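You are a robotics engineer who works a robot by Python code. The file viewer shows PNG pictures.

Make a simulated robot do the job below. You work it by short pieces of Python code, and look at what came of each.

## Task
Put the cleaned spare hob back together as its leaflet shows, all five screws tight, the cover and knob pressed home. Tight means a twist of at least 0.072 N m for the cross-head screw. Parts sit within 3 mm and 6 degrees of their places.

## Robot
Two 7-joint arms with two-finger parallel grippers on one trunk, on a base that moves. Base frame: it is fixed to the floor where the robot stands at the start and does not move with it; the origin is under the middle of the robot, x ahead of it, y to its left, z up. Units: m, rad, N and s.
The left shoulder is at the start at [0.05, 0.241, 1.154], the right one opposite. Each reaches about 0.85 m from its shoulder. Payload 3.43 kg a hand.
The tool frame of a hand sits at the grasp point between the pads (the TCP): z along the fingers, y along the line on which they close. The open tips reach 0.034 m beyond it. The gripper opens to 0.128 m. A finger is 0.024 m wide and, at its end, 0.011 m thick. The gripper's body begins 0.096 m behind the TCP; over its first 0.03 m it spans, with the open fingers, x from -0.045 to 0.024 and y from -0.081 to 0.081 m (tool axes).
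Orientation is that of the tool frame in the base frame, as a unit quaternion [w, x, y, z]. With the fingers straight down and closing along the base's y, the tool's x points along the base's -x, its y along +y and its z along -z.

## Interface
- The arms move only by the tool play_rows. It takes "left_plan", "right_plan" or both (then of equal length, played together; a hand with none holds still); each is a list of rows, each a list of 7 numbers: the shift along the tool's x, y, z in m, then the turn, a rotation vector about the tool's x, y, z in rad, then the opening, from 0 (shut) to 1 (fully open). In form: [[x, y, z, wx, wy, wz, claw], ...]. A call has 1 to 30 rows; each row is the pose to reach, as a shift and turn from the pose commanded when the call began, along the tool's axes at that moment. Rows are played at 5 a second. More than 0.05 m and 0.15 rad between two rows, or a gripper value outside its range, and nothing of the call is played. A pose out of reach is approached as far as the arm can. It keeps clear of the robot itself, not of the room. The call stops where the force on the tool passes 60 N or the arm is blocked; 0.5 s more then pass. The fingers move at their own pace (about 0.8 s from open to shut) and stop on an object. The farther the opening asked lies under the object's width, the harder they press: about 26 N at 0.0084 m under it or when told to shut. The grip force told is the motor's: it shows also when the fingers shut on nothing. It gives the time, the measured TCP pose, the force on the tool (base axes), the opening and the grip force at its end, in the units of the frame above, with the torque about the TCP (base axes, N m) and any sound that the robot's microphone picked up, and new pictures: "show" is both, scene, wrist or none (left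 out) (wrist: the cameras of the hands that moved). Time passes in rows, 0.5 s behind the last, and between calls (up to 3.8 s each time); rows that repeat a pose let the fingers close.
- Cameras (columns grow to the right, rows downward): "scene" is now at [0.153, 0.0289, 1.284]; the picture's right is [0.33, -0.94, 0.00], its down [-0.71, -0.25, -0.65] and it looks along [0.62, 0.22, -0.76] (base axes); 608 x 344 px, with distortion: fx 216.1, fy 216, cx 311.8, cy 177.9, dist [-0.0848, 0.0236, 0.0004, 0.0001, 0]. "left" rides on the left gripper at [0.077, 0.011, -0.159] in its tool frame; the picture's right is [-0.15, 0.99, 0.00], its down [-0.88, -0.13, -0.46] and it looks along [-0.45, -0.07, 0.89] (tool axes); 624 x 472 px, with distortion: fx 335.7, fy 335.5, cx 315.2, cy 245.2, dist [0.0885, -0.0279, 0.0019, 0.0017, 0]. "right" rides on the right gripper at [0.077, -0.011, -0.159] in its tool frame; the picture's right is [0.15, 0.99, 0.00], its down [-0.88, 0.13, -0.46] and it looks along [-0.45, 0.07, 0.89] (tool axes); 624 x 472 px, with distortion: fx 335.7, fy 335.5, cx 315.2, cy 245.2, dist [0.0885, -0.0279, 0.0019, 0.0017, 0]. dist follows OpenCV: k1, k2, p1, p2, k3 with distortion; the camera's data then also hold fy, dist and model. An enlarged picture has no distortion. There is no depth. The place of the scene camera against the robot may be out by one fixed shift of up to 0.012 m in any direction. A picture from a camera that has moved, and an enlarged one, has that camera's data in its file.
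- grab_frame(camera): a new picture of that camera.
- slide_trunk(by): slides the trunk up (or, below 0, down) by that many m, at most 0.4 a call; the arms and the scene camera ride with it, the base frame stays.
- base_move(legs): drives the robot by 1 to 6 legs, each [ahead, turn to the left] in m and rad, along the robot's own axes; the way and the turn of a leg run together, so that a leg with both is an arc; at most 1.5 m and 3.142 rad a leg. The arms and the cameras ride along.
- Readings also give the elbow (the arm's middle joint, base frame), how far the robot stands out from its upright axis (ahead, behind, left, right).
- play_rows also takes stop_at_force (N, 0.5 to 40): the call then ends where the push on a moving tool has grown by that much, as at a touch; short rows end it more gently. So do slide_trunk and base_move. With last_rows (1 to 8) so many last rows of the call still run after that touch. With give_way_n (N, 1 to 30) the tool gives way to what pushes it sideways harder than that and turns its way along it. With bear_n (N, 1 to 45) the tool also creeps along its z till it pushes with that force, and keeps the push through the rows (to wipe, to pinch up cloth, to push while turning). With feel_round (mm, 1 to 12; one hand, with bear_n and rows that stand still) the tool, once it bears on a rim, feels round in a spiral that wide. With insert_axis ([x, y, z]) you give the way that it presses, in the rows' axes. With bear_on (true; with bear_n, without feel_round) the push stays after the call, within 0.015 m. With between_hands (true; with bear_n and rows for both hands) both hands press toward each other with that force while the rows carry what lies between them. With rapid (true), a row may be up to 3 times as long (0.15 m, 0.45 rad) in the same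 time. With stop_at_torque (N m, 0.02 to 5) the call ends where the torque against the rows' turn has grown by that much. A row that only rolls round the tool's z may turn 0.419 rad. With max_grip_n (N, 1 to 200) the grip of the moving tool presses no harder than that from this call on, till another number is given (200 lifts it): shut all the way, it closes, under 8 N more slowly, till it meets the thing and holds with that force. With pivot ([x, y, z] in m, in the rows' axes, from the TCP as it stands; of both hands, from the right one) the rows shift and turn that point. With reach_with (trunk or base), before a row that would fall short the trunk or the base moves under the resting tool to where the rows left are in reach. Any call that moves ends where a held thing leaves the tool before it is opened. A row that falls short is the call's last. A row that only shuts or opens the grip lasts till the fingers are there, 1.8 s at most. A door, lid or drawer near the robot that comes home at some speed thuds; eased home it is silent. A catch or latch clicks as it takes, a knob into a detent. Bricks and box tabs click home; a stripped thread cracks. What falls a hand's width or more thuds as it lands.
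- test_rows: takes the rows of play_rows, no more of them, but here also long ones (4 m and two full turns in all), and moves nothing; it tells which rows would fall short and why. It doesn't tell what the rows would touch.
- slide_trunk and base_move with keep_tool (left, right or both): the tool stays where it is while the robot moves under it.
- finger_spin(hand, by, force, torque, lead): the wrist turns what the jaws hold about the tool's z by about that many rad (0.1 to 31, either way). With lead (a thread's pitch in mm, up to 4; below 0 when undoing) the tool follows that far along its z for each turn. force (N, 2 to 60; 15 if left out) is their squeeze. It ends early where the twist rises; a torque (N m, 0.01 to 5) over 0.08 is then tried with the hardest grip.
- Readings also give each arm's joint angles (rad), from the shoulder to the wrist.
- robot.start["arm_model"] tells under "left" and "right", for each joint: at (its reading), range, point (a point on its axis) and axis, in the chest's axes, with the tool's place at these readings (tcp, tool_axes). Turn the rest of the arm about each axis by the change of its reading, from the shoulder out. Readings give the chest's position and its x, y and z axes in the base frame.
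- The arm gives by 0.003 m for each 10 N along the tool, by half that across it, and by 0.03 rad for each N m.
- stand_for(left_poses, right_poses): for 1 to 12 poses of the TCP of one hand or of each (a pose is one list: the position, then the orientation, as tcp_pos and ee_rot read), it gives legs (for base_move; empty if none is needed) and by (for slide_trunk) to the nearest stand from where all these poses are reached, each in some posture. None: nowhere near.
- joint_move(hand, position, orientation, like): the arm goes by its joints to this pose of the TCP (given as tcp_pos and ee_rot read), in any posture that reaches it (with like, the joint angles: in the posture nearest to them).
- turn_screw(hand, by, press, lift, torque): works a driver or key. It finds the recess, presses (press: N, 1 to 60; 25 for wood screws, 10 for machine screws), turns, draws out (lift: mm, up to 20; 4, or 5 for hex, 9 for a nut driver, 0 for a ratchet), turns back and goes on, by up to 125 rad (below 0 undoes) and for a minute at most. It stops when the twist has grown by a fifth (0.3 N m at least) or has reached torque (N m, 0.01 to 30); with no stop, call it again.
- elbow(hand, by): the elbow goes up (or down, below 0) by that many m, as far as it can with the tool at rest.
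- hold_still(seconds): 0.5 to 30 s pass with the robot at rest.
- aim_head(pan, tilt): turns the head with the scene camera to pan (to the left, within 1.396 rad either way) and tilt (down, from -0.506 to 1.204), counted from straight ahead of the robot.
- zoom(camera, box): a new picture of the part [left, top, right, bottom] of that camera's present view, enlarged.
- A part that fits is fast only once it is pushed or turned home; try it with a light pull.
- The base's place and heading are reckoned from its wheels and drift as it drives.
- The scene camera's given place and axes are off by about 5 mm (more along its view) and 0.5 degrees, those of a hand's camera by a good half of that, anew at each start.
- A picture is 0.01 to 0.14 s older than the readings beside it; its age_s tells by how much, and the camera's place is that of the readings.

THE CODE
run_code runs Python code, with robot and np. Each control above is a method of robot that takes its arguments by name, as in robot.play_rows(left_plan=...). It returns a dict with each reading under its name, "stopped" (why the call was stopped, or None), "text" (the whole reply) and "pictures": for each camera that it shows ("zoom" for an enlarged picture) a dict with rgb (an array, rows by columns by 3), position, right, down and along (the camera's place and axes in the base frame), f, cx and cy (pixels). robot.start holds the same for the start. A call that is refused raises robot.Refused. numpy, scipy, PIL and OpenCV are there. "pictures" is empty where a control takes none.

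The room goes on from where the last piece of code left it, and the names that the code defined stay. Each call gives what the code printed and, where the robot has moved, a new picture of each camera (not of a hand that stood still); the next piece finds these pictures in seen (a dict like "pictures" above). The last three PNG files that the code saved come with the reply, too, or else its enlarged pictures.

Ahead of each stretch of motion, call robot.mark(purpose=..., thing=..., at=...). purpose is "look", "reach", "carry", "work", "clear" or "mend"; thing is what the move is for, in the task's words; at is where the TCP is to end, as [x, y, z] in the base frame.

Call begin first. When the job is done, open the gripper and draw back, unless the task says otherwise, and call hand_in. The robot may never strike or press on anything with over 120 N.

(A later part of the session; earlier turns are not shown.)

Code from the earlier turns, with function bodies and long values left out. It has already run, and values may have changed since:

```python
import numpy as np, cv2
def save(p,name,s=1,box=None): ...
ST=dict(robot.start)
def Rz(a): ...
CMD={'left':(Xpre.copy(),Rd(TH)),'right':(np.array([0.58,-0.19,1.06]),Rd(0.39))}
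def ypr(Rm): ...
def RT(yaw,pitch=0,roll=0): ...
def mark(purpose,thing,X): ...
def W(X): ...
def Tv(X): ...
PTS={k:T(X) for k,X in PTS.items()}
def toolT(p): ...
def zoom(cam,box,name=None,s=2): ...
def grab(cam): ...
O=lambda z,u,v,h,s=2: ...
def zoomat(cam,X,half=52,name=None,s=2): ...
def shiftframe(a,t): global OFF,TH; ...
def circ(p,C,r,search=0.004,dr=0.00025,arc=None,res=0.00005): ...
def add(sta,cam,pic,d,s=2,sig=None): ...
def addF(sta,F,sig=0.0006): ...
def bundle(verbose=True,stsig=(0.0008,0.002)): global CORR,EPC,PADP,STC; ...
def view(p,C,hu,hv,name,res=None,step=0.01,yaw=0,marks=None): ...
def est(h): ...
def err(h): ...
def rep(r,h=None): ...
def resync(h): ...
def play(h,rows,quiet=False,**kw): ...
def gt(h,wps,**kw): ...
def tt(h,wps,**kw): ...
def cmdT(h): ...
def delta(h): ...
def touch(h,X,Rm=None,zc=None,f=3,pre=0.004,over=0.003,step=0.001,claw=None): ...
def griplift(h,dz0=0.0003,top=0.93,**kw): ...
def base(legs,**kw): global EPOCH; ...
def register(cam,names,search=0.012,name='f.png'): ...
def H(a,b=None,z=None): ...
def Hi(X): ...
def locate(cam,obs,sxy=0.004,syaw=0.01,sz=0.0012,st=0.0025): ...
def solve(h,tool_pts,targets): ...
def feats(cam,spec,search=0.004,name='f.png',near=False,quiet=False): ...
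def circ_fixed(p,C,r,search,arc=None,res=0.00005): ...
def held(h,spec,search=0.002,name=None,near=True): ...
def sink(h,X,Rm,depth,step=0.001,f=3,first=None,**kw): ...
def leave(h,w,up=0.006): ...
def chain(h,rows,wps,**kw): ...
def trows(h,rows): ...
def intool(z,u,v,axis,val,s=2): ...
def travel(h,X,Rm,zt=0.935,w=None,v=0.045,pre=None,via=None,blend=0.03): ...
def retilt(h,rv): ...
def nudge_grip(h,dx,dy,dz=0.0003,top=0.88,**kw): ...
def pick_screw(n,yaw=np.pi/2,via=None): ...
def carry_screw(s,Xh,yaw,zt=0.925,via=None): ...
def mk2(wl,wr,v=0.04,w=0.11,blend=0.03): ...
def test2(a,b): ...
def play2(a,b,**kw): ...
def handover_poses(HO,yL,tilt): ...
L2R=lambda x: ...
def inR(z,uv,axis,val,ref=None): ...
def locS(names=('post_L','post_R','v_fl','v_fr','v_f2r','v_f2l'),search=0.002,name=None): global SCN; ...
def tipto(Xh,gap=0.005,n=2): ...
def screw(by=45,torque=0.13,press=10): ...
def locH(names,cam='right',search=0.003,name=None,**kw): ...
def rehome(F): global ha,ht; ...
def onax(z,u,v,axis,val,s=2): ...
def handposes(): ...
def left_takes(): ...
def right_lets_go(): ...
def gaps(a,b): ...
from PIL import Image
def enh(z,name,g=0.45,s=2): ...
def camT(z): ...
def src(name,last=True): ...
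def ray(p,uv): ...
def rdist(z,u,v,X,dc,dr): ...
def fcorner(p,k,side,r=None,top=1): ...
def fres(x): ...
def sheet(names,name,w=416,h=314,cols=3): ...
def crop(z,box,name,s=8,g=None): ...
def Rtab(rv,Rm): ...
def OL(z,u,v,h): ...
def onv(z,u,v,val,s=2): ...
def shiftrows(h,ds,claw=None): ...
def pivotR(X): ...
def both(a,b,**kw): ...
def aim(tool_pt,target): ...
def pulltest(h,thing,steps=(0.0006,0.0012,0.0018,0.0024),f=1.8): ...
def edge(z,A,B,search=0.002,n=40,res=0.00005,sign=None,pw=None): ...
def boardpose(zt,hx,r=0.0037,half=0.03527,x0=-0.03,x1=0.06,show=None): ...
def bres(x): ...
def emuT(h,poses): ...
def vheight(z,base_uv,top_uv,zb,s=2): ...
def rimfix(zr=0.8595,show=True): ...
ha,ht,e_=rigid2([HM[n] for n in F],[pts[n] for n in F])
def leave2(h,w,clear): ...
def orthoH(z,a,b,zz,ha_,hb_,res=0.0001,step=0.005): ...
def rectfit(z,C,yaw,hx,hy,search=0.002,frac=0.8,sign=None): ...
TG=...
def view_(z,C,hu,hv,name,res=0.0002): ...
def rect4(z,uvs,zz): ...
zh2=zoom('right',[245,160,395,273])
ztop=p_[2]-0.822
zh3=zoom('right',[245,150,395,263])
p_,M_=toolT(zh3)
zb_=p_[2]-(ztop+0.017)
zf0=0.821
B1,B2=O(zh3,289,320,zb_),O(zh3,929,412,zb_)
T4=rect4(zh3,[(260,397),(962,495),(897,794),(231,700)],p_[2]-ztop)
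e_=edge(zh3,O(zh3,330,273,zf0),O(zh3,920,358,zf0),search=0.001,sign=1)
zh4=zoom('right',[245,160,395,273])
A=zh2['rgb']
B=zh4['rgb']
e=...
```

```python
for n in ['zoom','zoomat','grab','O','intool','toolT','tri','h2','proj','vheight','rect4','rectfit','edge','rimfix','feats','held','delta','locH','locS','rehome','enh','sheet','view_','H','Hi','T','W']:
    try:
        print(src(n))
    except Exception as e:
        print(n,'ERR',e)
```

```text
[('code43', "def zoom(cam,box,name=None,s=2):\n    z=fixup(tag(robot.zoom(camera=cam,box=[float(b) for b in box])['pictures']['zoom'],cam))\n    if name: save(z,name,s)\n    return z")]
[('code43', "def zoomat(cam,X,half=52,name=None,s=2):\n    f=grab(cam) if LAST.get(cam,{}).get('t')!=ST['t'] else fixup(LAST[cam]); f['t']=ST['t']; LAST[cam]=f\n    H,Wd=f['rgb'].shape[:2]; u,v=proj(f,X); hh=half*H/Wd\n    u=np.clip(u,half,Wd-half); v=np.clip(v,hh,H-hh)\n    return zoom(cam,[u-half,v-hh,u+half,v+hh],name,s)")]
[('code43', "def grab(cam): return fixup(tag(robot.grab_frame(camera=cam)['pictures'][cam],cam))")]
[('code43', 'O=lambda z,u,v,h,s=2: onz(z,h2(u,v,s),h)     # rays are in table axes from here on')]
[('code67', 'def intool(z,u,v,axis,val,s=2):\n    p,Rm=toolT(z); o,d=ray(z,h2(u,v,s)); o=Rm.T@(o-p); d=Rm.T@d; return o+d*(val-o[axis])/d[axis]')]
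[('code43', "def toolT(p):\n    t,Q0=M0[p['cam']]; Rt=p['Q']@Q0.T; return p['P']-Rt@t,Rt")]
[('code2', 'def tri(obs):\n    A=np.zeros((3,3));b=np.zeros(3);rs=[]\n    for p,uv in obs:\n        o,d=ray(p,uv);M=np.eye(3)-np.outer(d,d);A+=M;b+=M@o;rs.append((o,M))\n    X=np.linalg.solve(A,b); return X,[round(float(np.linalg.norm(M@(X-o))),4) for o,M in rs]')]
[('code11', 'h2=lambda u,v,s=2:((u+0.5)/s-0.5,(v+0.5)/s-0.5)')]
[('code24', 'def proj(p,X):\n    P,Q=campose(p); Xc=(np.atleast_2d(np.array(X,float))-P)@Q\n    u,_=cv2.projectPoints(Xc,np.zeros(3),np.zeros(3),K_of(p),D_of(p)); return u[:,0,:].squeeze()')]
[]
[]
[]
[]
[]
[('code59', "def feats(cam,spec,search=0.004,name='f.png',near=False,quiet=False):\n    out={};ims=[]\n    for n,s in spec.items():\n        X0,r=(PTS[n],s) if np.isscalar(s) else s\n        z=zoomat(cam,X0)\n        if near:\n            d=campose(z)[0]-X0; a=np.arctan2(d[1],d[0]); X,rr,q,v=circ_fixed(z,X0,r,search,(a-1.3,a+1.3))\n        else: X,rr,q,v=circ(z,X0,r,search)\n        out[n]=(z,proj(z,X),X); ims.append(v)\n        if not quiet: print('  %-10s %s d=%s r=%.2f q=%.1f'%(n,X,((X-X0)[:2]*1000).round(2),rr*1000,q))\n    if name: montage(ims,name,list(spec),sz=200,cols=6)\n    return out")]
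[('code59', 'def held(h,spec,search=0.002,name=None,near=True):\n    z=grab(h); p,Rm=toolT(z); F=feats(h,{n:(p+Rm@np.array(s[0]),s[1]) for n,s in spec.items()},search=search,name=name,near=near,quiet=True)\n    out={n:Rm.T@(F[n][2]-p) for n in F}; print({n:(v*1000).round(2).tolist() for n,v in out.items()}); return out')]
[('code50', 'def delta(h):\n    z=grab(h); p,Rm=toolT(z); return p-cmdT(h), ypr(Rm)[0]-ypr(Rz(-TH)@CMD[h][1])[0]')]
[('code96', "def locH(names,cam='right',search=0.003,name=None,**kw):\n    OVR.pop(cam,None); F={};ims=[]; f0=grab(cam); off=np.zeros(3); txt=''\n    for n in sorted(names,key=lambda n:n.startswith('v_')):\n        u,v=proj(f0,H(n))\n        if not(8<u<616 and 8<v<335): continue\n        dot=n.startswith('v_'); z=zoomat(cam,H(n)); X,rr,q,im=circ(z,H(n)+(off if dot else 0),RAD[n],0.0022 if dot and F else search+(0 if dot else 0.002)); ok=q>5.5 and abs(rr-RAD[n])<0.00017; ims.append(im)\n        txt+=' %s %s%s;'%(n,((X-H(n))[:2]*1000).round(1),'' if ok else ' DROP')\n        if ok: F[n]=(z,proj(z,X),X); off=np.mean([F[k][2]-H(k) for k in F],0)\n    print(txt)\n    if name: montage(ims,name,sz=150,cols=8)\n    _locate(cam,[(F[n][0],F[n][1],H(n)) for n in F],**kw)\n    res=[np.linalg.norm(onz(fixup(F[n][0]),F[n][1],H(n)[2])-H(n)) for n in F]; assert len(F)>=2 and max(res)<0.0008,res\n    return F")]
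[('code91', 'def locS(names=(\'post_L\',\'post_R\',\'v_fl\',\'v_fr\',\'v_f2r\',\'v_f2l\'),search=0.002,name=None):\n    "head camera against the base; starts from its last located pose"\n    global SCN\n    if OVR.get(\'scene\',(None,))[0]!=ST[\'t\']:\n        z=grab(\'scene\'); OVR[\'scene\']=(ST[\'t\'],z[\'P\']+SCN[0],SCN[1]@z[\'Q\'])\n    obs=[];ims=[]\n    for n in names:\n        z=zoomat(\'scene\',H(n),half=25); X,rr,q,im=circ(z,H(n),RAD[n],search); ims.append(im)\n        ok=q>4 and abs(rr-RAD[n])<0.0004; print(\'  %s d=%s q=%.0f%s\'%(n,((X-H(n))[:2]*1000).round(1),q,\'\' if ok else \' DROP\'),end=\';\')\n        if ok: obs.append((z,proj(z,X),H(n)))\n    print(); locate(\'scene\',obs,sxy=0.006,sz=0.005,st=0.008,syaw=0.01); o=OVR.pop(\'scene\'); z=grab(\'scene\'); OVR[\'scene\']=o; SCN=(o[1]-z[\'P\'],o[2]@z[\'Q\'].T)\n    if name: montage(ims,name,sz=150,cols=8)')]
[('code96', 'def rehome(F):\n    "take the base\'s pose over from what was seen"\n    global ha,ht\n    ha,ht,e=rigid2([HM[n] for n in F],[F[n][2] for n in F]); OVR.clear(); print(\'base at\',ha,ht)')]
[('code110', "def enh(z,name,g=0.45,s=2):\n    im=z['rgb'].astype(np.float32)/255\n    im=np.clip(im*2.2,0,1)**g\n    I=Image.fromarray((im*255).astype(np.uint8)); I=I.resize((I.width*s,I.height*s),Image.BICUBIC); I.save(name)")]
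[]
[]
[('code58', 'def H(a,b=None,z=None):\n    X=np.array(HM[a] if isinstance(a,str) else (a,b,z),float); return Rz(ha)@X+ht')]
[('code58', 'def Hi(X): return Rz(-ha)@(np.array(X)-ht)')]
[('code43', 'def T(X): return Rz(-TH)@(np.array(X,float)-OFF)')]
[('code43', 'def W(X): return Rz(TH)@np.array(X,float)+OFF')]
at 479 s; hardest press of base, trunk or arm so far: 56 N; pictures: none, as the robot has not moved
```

```python
import inspect
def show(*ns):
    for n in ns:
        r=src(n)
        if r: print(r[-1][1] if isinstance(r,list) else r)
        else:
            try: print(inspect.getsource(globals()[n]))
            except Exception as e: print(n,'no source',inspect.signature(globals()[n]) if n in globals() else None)
show('leave2','aim','pulltest','vheight','rect4','rectfit','edge','rimfix','sheet','view_','pick_screw','carry_screw','tipto','screw','handposes','left_takes','right_lets_go','gaps','both','pivotR','base')
print(TG)
print(cmdT('right'),cmdT('left'))
z=grab('right'); save(z,'a.png',2)
```

```text
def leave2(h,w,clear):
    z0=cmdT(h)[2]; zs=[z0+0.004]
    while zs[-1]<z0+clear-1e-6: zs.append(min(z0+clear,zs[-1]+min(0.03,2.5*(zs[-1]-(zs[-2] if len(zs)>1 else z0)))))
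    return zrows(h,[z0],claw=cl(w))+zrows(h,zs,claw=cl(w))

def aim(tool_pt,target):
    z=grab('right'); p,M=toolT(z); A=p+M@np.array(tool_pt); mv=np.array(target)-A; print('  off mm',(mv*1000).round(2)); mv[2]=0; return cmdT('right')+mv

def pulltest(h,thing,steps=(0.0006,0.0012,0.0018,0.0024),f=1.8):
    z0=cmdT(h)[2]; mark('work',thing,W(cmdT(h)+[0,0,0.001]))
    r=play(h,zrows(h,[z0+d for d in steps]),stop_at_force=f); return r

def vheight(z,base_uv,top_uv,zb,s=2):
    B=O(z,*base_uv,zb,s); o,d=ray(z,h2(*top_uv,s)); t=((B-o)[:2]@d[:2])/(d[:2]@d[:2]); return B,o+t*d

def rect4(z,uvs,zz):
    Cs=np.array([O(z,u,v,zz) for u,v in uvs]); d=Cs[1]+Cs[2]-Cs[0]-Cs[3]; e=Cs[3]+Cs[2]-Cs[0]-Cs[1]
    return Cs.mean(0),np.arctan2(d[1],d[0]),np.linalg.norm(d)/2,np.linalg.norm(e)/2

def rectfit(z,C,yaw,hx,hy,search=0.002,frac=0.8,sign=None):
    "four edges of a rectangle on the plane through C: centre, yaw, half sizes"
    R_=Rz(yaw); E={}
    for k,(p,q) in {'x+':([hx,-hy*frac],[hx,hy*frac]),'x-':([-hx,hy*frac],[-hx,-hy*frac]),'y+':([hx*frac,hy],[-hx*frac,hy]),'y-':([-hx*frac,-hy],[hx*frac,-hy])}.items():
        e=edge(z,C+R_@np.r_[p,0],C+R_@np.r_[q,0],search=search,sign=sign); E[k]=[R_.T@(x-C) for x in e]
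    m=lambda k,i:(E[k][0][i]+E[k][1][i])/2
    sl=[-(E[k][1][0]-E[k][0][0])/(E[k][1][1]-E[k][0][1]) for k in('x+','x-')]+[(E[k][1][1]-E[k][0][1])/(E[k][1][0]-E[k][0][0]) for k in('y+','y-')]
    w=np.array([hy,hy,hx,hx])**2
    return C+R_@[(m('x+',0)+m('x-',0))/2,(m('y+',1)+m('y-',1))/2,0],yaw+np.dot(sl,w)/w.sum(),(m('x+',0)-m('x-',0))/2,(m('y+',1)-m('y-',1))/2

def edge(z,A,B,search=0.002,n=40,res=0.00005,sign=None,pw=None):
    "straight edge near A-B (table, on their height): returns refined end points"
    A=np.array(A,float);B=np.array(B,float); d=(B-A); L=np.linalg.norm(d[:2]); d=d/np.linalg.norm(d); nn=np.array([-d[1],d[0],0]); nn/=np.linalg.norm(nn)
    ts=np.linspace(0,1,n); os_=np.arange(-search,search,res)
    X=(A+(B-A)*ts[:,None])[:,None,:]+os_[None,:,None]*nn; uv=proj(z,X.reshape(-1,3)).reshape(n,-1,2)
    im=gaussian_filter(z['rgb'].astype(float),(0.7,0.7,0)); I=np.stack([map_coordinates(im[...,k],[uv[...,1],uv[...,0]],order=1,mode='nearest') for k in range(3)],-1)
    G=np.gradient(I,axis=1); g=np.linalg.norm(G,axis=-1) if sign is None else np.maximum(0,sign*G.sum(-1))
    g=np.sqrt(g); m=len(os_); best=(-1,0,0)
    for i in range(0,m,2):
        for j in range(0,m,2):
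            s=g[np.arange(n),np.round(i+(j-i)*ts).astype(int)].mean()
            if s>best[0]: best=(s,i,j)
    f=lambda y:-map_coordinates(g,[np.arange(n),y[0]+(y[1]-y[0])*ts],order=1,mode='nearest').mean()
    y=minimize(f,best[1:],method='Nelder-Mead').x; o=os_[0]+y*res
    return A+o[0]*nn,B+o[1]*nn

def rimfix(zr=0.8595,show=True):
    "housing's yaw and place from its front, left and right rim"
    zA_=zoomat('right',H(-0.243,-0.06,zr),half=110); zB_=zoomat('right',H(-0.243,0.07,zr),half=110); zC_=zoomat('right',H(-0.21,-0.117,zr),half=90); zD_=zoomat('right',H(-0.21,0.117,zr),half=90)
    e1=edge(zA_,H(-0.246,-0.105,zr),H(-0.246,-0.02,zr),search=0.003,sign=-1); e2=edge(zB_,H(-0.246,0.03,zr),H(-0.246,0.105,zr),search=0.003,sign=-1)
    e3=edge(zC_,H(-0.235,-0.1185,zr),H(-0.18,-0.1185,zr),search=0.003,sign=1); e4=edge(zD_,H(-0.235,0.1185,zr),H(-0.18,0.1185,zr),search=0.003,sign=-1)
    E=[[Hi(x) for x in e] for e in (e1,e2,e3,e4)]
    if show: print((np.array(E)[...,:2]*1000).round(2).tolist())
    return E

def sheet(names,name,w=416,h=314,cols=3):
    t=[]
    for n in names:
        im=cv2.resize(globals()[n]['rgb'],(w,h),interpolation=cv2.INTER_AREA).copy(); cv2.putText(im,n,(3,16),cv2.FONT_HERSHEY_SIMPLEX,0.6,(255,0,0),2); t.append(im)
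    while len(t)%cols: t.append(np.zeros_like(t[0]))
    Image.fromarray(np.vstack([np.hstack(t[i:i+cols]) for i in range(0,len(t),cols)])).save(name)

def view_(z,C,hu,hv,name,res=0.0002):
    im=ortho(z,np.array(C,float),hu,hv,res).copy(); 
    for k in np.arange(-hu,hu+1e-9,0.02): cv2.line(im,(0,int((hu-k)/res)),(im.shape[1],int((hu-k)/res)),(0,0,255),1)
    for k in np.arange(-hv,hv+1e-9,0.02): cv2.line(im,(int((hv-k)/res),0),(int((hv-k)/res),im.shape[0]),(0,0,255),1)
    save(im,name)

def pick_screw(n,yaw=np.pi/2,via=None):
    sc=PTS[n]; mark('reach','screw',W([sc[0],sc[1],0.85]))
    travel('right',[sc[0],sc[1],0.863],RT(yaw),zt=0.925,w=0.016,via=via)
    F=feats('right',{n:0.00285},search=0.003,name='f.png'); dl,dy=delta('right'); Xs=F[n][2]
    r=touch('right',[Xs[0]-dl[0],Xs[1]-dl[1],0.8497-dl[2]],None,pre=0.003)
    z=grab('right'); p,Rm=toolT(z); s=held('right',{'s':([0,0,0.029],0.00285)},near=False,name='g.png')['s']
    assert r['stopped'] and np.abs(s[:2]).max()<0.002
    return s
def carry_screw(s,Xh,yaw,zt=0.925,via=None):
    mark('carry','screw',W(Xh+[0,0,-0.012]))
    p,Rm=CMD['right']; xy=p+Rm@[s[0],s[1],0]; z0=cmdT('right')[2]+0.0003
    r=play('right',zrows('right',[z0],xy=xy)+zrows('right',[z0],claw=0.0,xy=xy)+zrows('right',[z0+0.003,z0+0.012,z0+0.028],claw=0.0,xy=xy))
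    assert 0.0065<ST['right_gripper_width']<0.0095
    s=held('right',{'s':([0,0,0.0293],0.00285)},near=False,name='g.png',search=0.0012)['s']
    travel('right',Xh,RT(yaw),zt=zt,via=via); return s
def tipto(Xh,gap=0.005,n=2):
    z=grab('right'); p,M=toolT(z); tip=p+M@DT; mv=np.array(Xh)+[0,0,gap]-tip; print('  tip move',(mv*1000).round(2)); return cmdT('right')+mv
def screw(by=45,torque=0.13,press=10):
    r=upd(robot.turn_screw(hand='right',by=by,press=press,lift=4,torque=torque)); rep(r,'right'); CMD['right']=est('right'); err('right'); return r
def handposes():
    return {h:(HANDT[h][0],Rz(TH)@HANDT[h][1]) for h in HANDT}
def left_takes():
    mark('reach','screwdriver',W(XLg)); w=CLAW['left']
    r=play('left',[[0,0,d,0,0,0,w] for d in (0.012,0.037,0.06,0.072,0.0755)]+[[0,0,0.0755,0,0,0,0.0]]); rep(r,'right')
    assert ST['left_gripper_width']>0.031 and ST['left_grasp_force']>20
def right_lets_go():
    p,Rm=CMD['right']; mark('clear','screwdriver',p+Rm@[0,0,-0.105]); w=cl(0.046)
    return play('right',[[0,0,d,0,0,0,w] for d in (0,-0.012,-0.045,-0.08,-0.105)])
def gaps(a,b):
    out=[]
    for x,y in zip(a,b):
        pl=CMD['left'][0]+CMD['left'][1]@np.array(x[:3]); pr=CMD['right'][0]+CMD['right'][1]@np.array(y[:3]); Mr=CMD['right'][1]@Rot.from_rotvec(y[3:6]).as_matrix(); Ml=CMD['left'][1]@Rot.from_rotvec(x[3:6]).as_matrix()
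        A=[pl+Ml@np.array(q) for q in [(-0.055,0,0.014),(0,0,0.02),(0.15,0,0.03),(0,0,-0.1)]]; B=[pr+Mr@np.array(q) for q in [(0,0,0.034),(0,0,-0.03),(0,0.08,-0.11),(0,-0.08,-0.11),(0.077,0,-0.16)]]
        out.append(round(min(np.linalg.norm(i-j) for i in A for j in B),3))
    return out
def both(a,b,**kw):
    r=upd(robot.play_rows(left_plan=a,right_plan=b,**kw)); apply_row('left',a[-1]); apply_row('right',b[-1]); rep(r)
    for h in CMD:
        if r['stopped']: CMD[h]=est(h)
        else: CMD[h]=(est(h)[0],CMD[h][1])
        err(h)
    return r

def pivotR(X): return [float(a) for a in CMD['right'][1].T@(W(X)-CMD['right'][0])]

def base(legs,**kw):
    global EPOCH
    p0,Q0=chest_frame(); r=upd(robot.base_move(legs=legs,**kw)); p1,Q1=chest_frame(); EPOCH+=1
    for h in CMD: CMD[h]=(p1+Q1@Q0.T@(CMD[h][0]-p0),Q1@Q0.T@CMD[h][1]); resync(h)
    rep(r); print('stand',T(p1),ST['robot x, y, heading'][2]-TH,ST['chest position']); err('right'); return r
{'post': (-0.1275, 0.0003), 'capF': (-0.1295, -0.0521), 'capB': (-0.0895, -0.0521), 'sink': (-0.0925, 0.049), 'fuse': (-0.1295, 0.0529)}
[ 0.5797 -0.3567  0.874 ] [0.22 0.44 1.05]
at 479 s; hardest press of base, trunk or arm so far: 56 N; pictures: a.png
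```

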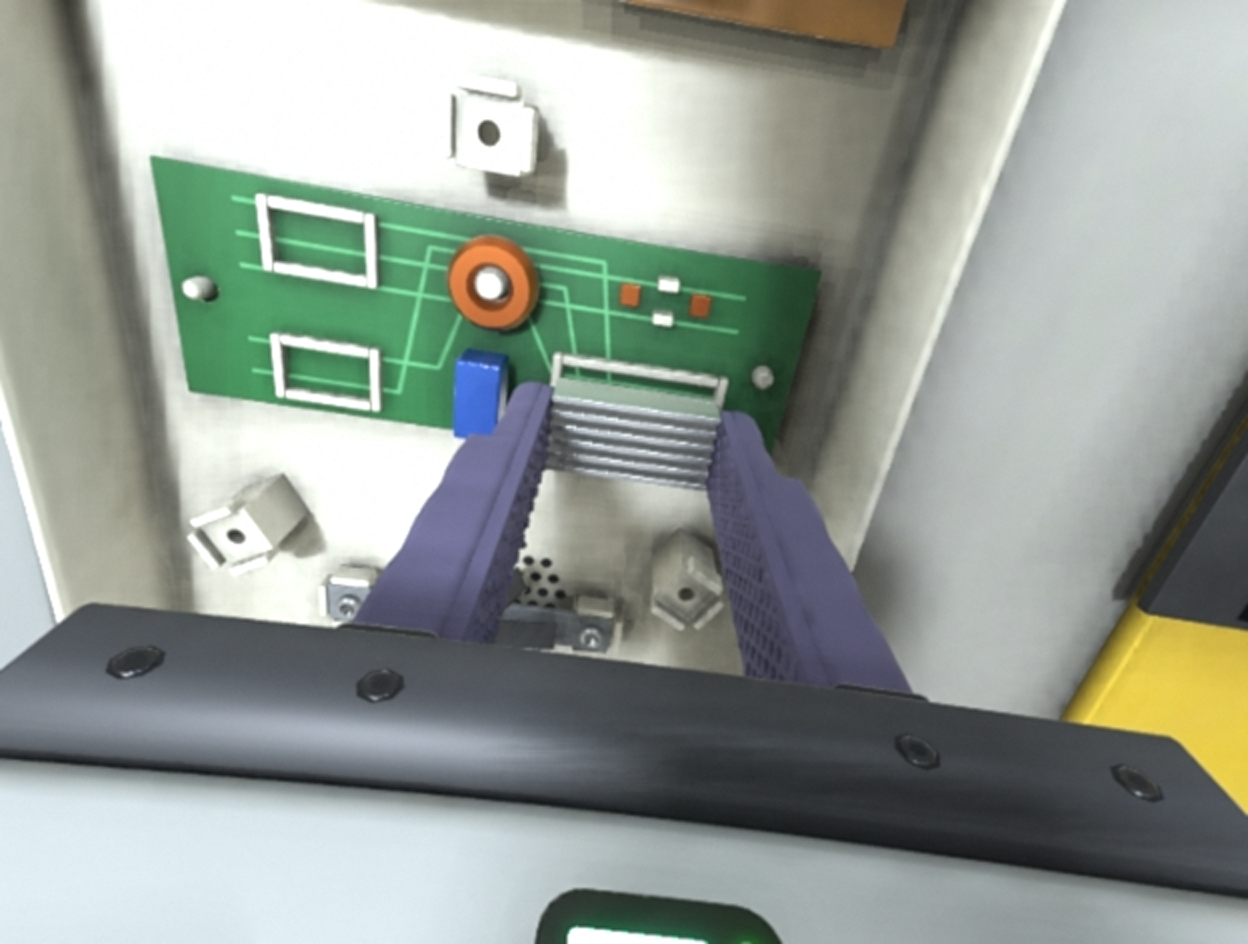

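```python
F=locH(['post_front','post_L','post_R','pinM_L','pinM_R'])
z=zoomat('right',H(-0.0925,0.049,0.825),half=70,name='a.png'); p,M=toolT(z); print(Hi(p),ypr(M)[0]-ha, ST['right_gripper_width'])
for nm in dir():
    pass
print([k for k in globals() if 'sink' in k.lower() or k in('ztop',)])
```

```text
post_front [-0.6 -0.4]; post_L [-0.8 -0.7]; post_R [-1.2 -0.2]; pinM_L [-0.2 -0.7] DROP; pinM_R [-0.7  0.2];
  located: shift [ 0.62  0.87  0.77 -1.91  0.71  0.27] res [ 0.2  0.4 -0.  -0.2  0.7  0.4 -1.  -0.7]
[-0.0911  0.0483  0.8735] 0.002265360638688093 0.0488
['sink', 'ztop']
at 479 s; hardest press of base, trunk or arm so far: 56 N; pictures: a.png
```

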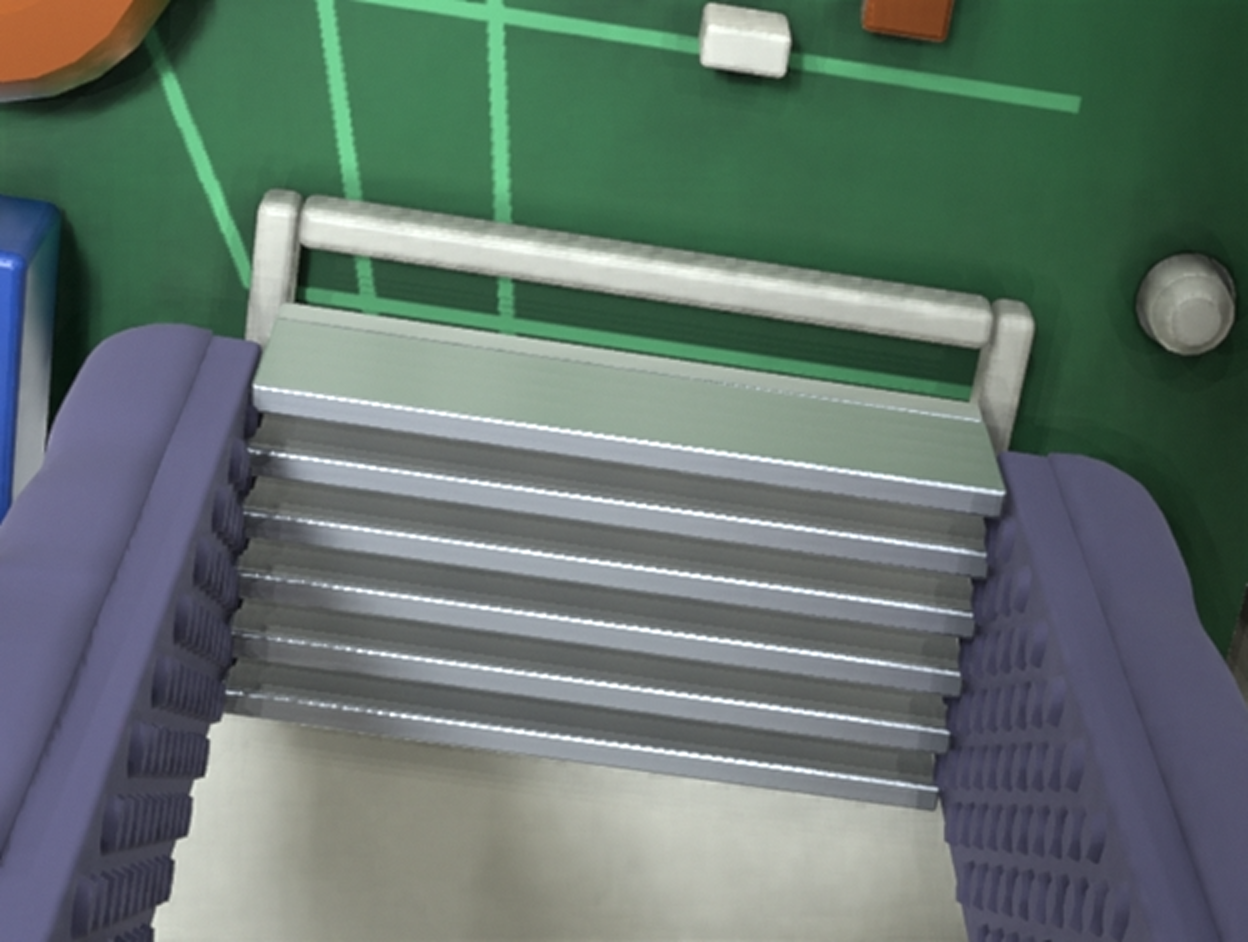

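```python
for zt_ in (0.8501,0.849,0.848,0.847,0.846):
    C=[Hi(O(z,*uv,zt_)) for uv in [(254,387),(1004,492),(936,808),(226,712)]]
    print(zt_,np.round(np.array(C)[:,:2]*1000,1).tolist(),'centre',np.mean(C,0)[:2])
for zb in (0.834,0.832,0.830,0.828):
    print(zb,[np.round(Hi(O(z,*uv,zb))[:2]*1000,1).tolist() for uv in [(288,305),(978,404)]])
print('frame',[np.round(Hi(O(z,*uv,0.8213))[:2]*1000,1).tolist() for uv in [(301,243),(985,343),(297,260),(980,365)]])
```

```text
0.8501 [[-103.6, 23.3], [-104.0, 72.4], [-80.7, 72.6], [-80.3, 23.7]] centre [-0.0921  0.048 ]
0.849 [[-103.2, 23.2], [-103.6, 72.6], [-80.1, 72.8], [-79.8, 23.6]] centre [-0.0917  0.0481]
0.848 [[-102.8, 23.1], [-103.2, 72.8], [-79.6, 73.0], [-79.3, 23.5]] centre [-0.0912  0.0481]
0.847 [[-102.5, 23.1], [-102.9, 73.0], [-79.2, 73.2], [-78.8, 23.4]] centre [-0.0908  0.0482]
0.846 [[-102.1, 23.0], [-102.5, 73.1], [-78.7, 73.4], [-78.3, 23.4]] centre [-0.0904  0.0482]
0.834 [[-104.1, 23.7], [-104.4, 72.2]]
0.832 [[-103.4, 23.6], [-103.7, 72.5]]
0.83 [[-102.8, 23.4], [-103.1, 72.9]]
0.828 [[-102.1, 23.3], [-102.4, 73.2]]
frame [[-104.7, 23.3], [-105.0, 73.9], [-103.4, 23.1], [-103.3, 73.9]]
at 479 s; hardest press of base, trunk or arm so far: 56 N; pictures: none, as the robot has not moved
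```

```python
X=cmdT('right')+Rz(ha)@[-0.0009,0.0006,0]
mark('carry','heat sink',W(X+[0,0,-0.012]))
r=sink('right',X,Rz(-0.006)@CMD['right'][1],0.017,f=3,first=[0.002,0.004,0.006])
F=locH(['post_front','post_L','post_R','pinM_R'])
z=zoomat('right',H(-0.0925,0.049,0.825),half=70,name='a.png'); p,M=toolT(z); print(Hi(p))
```

```text
right F [ 0.4 -0.3  1. ] M [0.02 0.01 0.02] w 0.0488 g 25.9
  t 481.7 | hardest press of base, trunk or arm so far: 56 N / stops so far: 1 / stopped in row 9 (right hand): the force on the tool changed by as much as was asked; the commanded pose now lies on the row's line, as far along as the tool got
  right at [ 0.5807 -0.3559  0.865 ] ypr [ 0.017 -0.002 -0.005] err mm [1.9 0.2 0. ] mrad [-5.  2. -1.] q [ 1.27  2.13 -1.58  1.8   1.66 -1.28  0.25]
  sank to 0.8650
 post_front [ 0.1 -0.1]; post_L [ 0.6 -0. ]; post_R [ 0.2 -0.4]; pinM_R [0.1 0.1];
  located: shift [ 0.08  0.33 -0.18 -1.84  1.37  1.12] res [ 0.3  0.3 -0.2 -0.2  0.8  0.2 -1.  -0.3]
[-0.0917  0.0496  0.8651]
at 482 s; hardest press of base, trunk or arm so far: 56 N; pictures: scene, right, a.png
```

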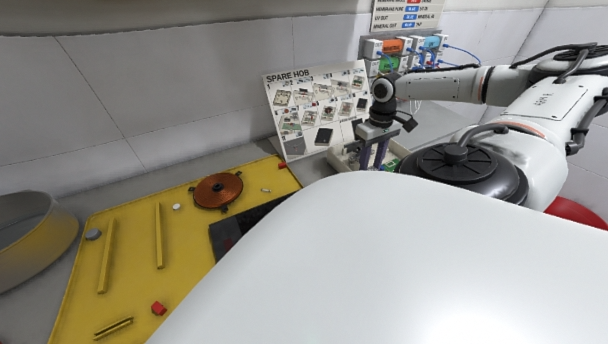

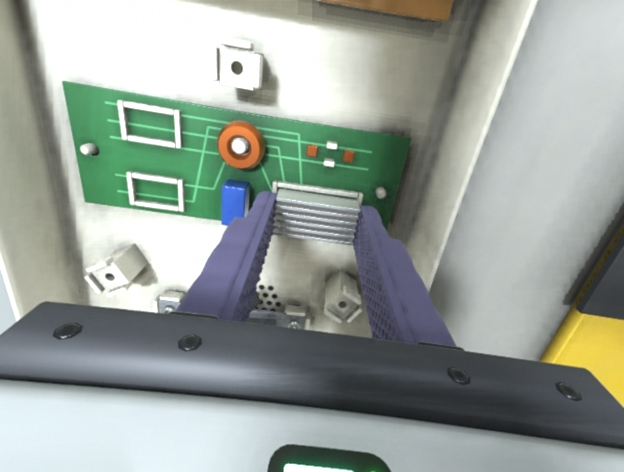

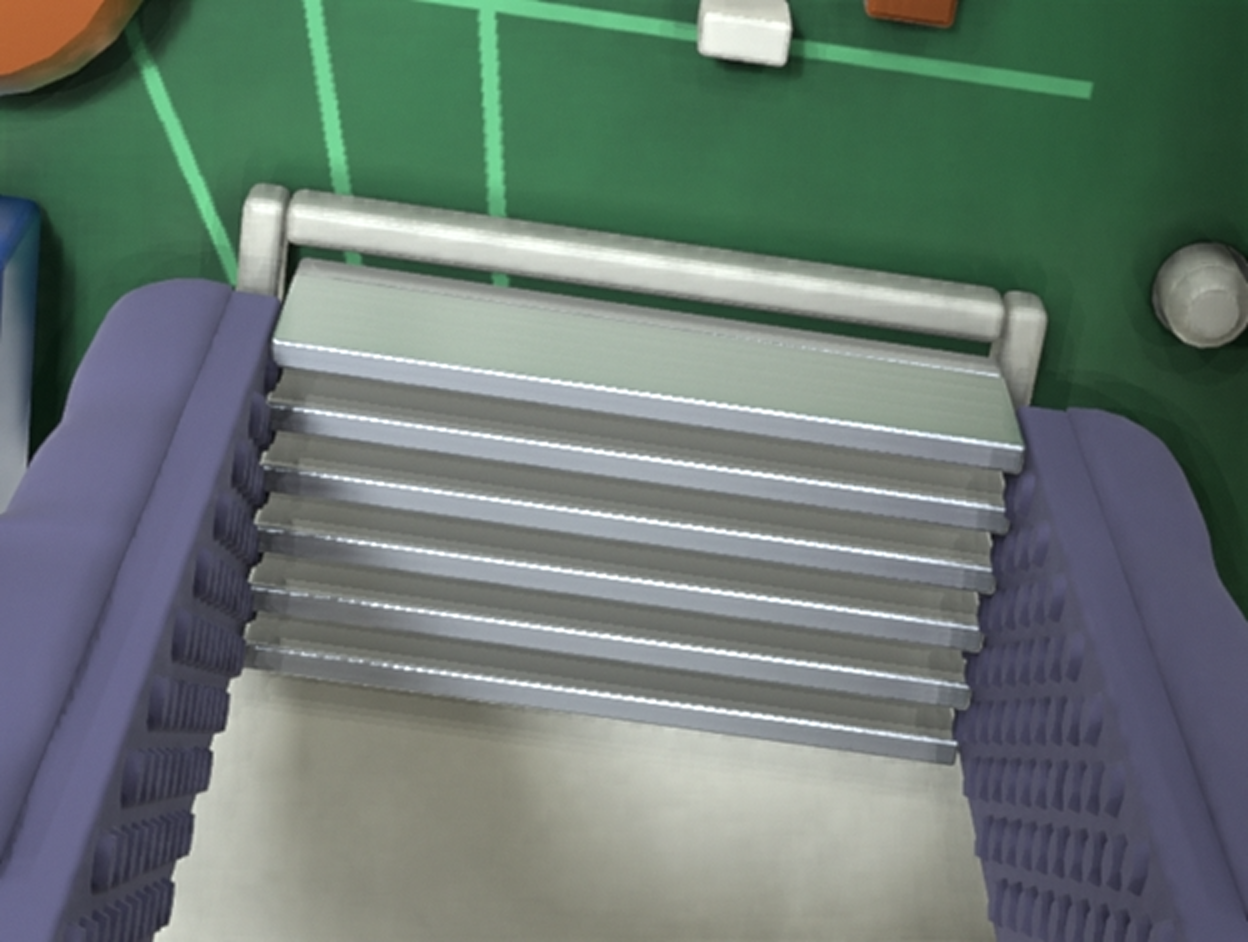

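```python
zf=0.8213
print('sink bottom',[np.round(Hi(O(z,*uv,zf))[:2]*1000,2).tolist() for uv in [(301,259),(998,359)]])
print('frame inner top',[np.round(Hi(O(z,*uv,zf))[:2]*1000,2).tolist() for uv in [(288,240),(1000,340),(279,290),(993,352)]])
for zt_ in (0.8395,0.8385):
    C=[Hi(O(z,*uv,zt_)) for uv in [(274,342),(1023,449),(954,765),(244,667)]]
    print(zt_,np.round(np.array(C)[:,:2]*1000,1).tolist(),'centre',np.mean(C,0)[:2])
z1=zoomat('right',H(-0.103,0.074,0.8213),half=18); z2=zoomat('right',H(-0.103,0.0235,0.8213),half=18)
save(np.hstack([z2['rgb'],z1['rgb']]),'a.png',1)
```

```text
sink bottom [[-103.45, 24.29], [-103.37, 74.37]]
frame inner top [[-104.69, 23.25], [-104.79, 74.23], [-100.95, 22.96], [-103.83, 73.92]]
0.8395 [[-103.5, 24.5], [-103.4, 74.2], [-79.7, 74.2], [-79.9, 24.6]] centre [-0.0916  0.0494]
0.8385 [[-103.2, 24.4], [-103.0, 74.4], [-79.3, 74.4], [-79.4, 24.5]] centre [-0.0912  0.0494]
at 482 s; hardest press of base, trunk or arm so far: 56 N; pictures: a.png
```

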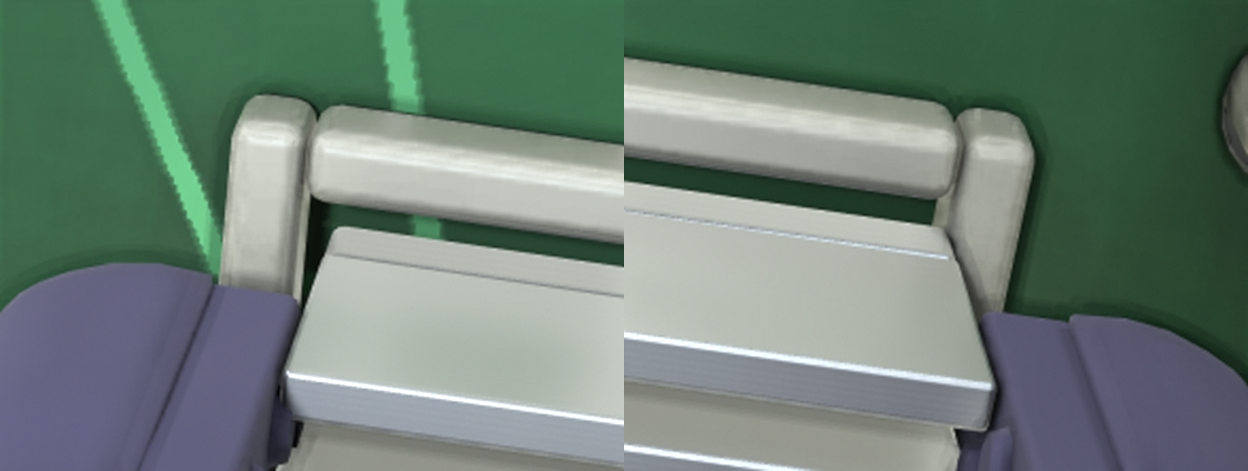

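```python
X=cmdT('right')+Rz(ha)@[-0.0008,-0.0006,0]
mark('carry','heat sink',W(X+[0,0,-0.003]))
r=sink('right',X,None,0.007,f=3,first=[-0.0004,0.0004])
F=locH(['post_front','post_L','post_R','pinM_R'])
z=zoomat('right',H(-0.0925,0.049,0.825),half=70,name='a.png'); p,M=toolT(z); print(Hi(p))
```

```text
right F [ 0.5 -0.2  1. ] M [-0.02 -0.04 -0.01] w 0.0488 g 25.3
  t 483.9 | hardest press of base, trunk or arm so far: 56 N / stops so far: 1 / stopped in row 8 (right hand): the force on the tool changed by as much as was asked; the commanded pose now lies on the row's line, as far along as the tool got
  right at [ 0.5788 -0.3563  0.861 ] ypr [ 0.016 -0.    -0.004] err mm [0.8 0.5 0. ] mrad [-4.  0. -2.] q [ 1.26  2.13 -1.59  1.81  1.66 -1.26  0.25]
  sank to 0.8610
 post_front [ 0.  -0.4]; post_L [-0.3 -0.7]; post_R [-0.5 -0.3]; pinM_R [-0.1  0.1];
  located: shift [ 0.09  0.86  0.68 -1.59  0.87  0.08] res [ 0.3  0.2 -0.2 -0.1  0.9  0.3 -1.  -0.5]
[-0.0932  0.0493  0.8616]
at 484 s; hardest press of base, trunk or arm so far: 56 N; pictures: scene, right, a.png
```

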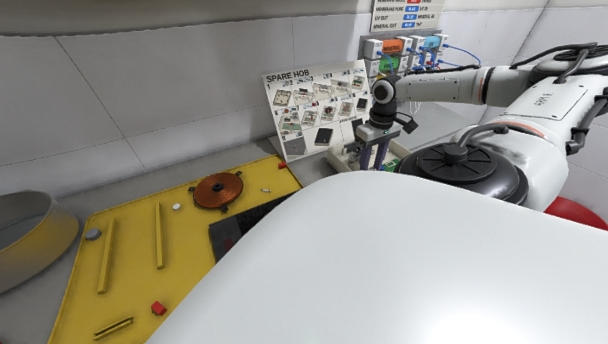

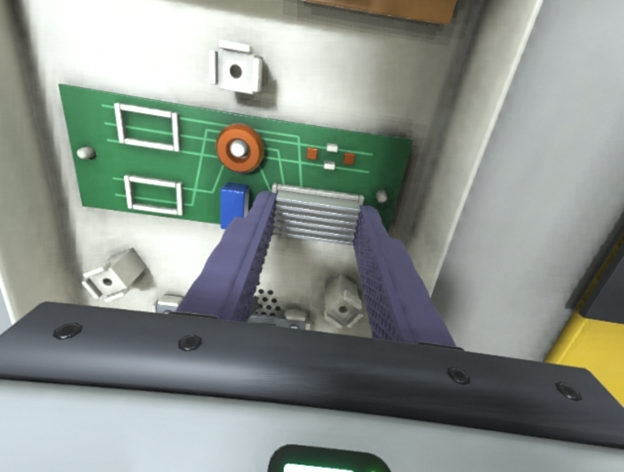

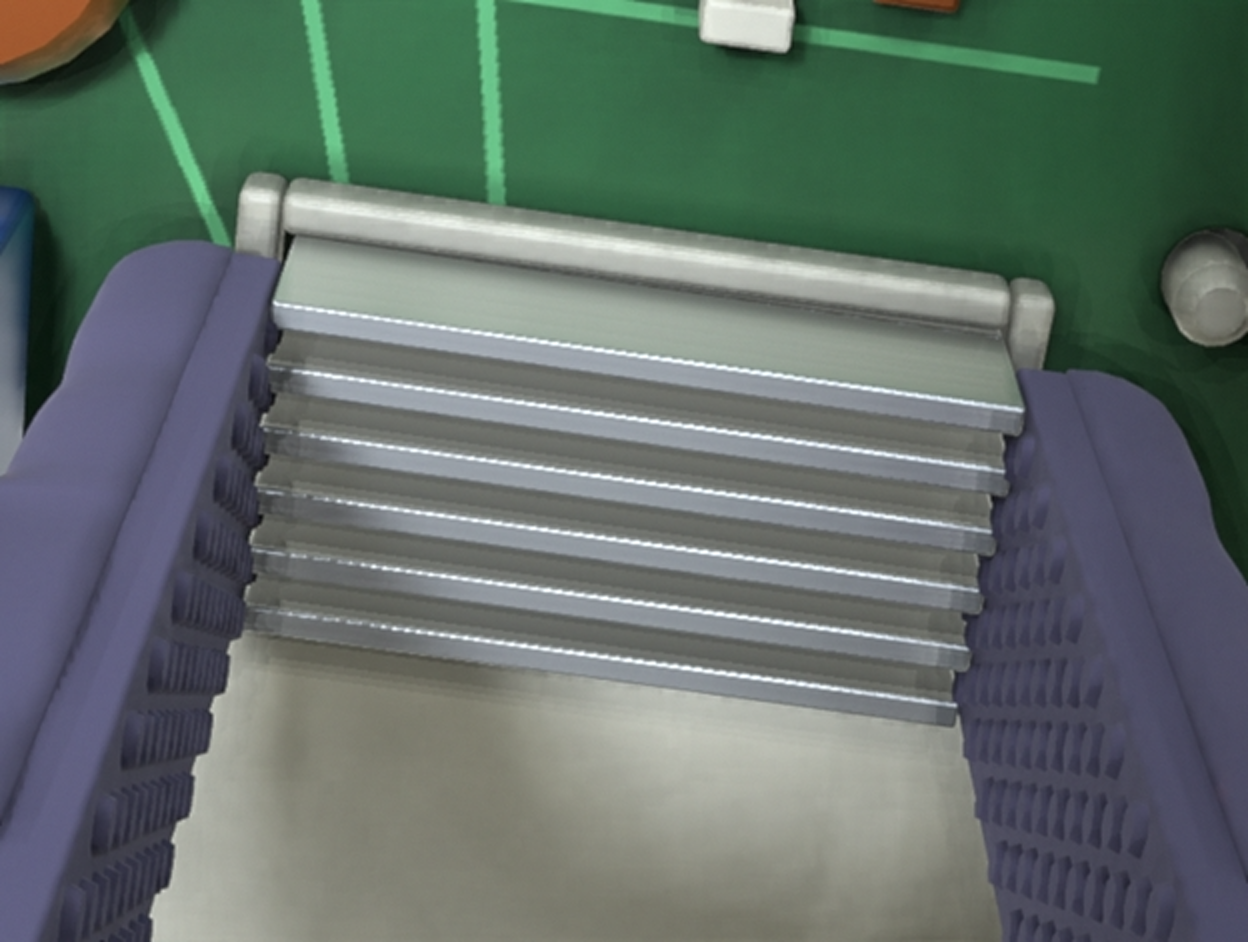

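```python
print({k:PTS[k] for k in ('tabF','tabL','tabR')})
FU=np.array([0.6833,-0.0418,0.808]); fy=0.819
pre=leave2('right',0.057,0.03)
mark('clear','heat sink',W(cmdT('right')+[0,0,0.03]))
r=play('right',pre,quiet=True)
zs=zoomat('right',H(-0.0925,0.049,0.825),half=90,name='b.png')
mark('reach','fuse',W([FU[0],FU[1],0.84]))
travel('right',[FU[0],FU[1],0.86],RT(fy-np.pi/2),zt=0.925,w=0.044)
z=zoomat('right',FU,half=60,name='a.png')
```

```text
{'tabF': array([0.6584, 0.0834, 0.8192]), 'tabL': array([0.7914, 0.1592, 0.8185]), 'tabR': array([0.7906, 0.0064, 0.8192])}
10 rows: every row is in reach
right F [0.4 0.2 0.3] M [-0.01  0.01 -0.02] w 0.0436 g 0.0
  t 488.0 | hardest press of base, trunk or arm so far: 56 N / stops so far: 1
  right at [ 0.683  -0.041   0.8589] ypr [-0.75  -0.    -0.004] err mm [-0.3  0.8 -1.1] mrad [-3.  3.  2.] q [ 1.16  1.26 -1.22  1.7   1.44 -1.55  1.77]
at 488 s; hardest press of base, trunk or arm so far: 56 N; pictures: scene, right, b.png, a.png
```

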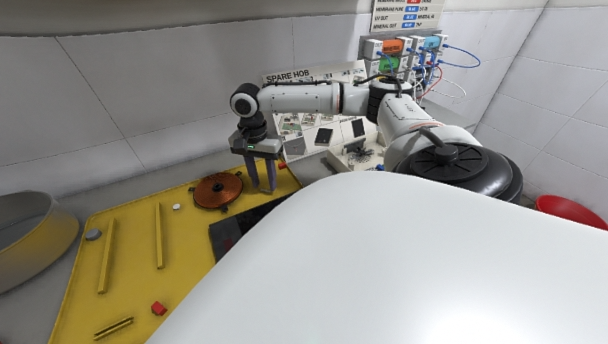

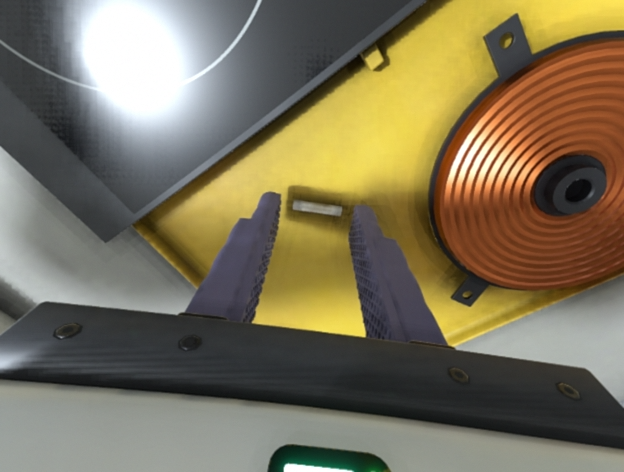

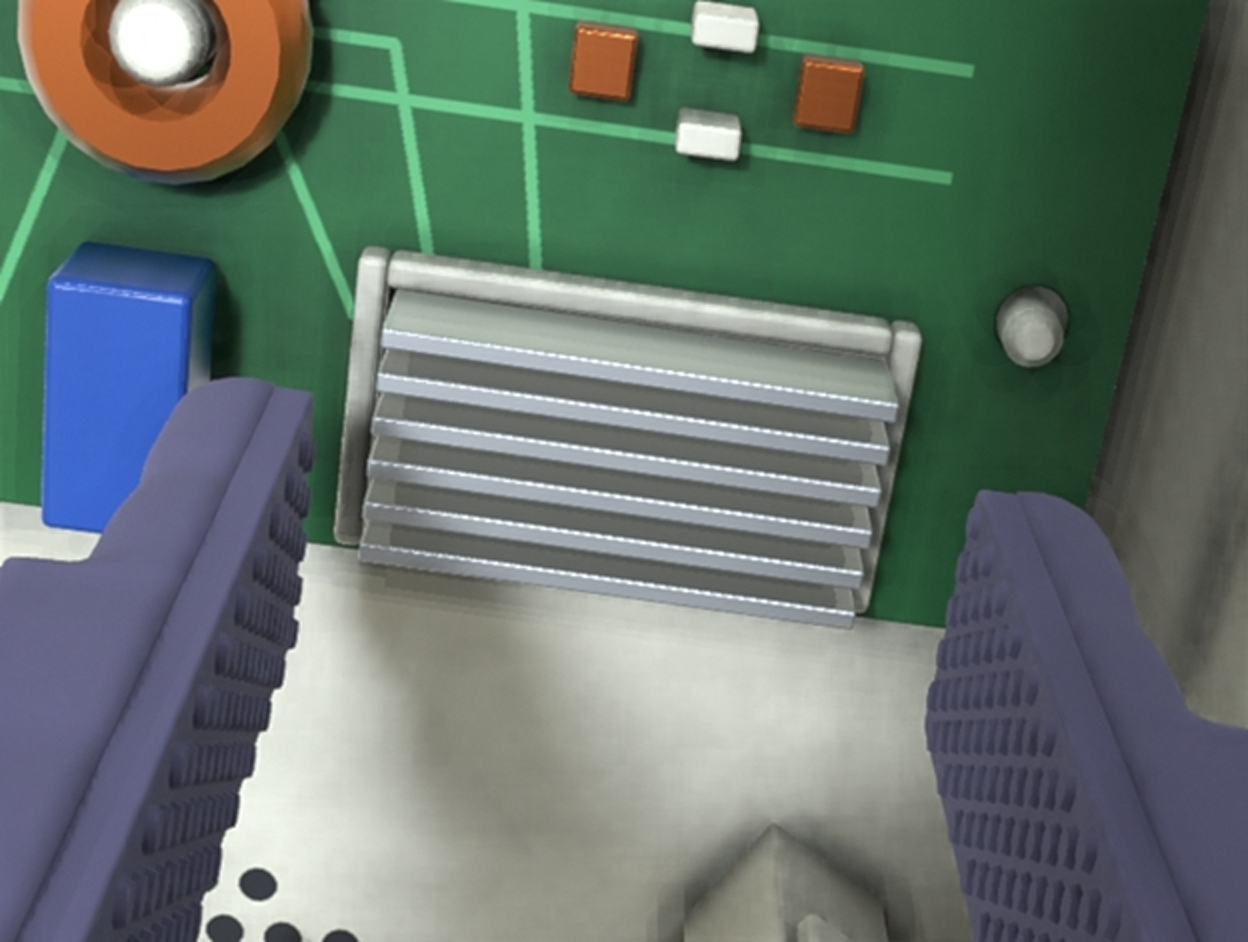

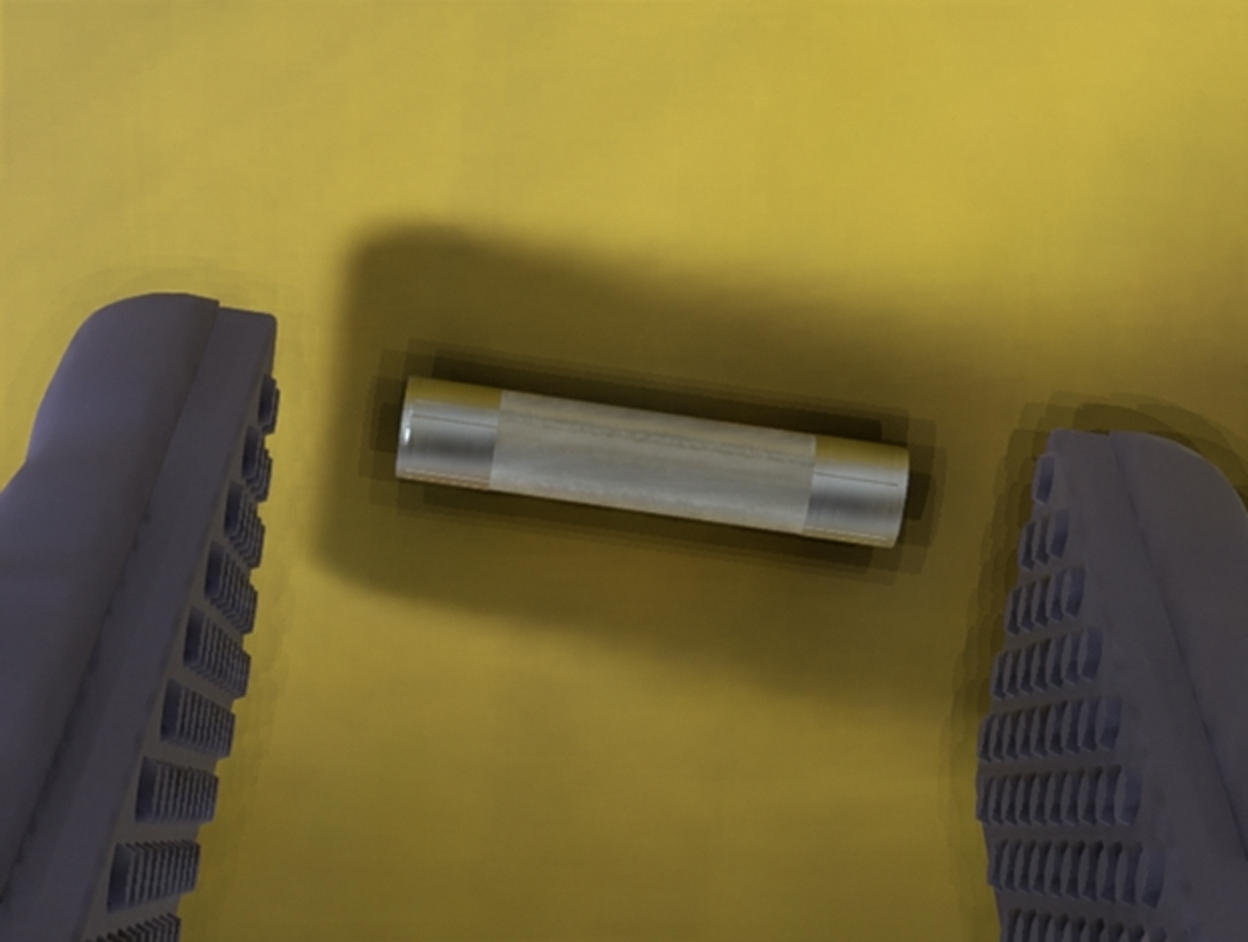

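```python
C,yw,L,Wd=rect4(z,[(409,377),(908,449),(893,547),(397,477)],0.8082); print(C,yw,L,Wd)
dl,dy=delta('right'); print(dl,dy)
Rm=RT(yw-np.pi/2-dy)
r=touch('right',[C[0]-dl[0],C[1]-dl[1],0.839-dl[2]],Rm,pre=0.003,claw=0.040)
z=zoomat('right',C,half=60,name='a.png')
```

```text
[ 0.6839 -0.04    0.8082] 0.8244456699036589 0.032215866768484216 0.006787001851188131
[ 0.0001  0.0013 -0.0012] 0.0036776296542667675
right F [0.8 0.2 1. ] M [0.02 0.02 0.02] w 0.04 g 0.1
  t 490.7 | hardest press of base, trunk or arm so far: 56 N / stops so far: 1 / stopped in row 10 (right hand): the force on the tool changed by as much as was asked; the commanded pose now lies on the row's line, as far along as the tool got
  right at [ 0.6848 -0.0405  0.8376] ypr [-0.75  -0.    -0.003] err mm [1.  0.8 0. ] mrad [-2.  2. -0.] q [ 1.12  1.25 -1.23  1.68  1.42 -1.5   1.76]
at 491 s; hardest press of base, trunk or arm so far: 56 N; pictures: scene, right, a.png
```

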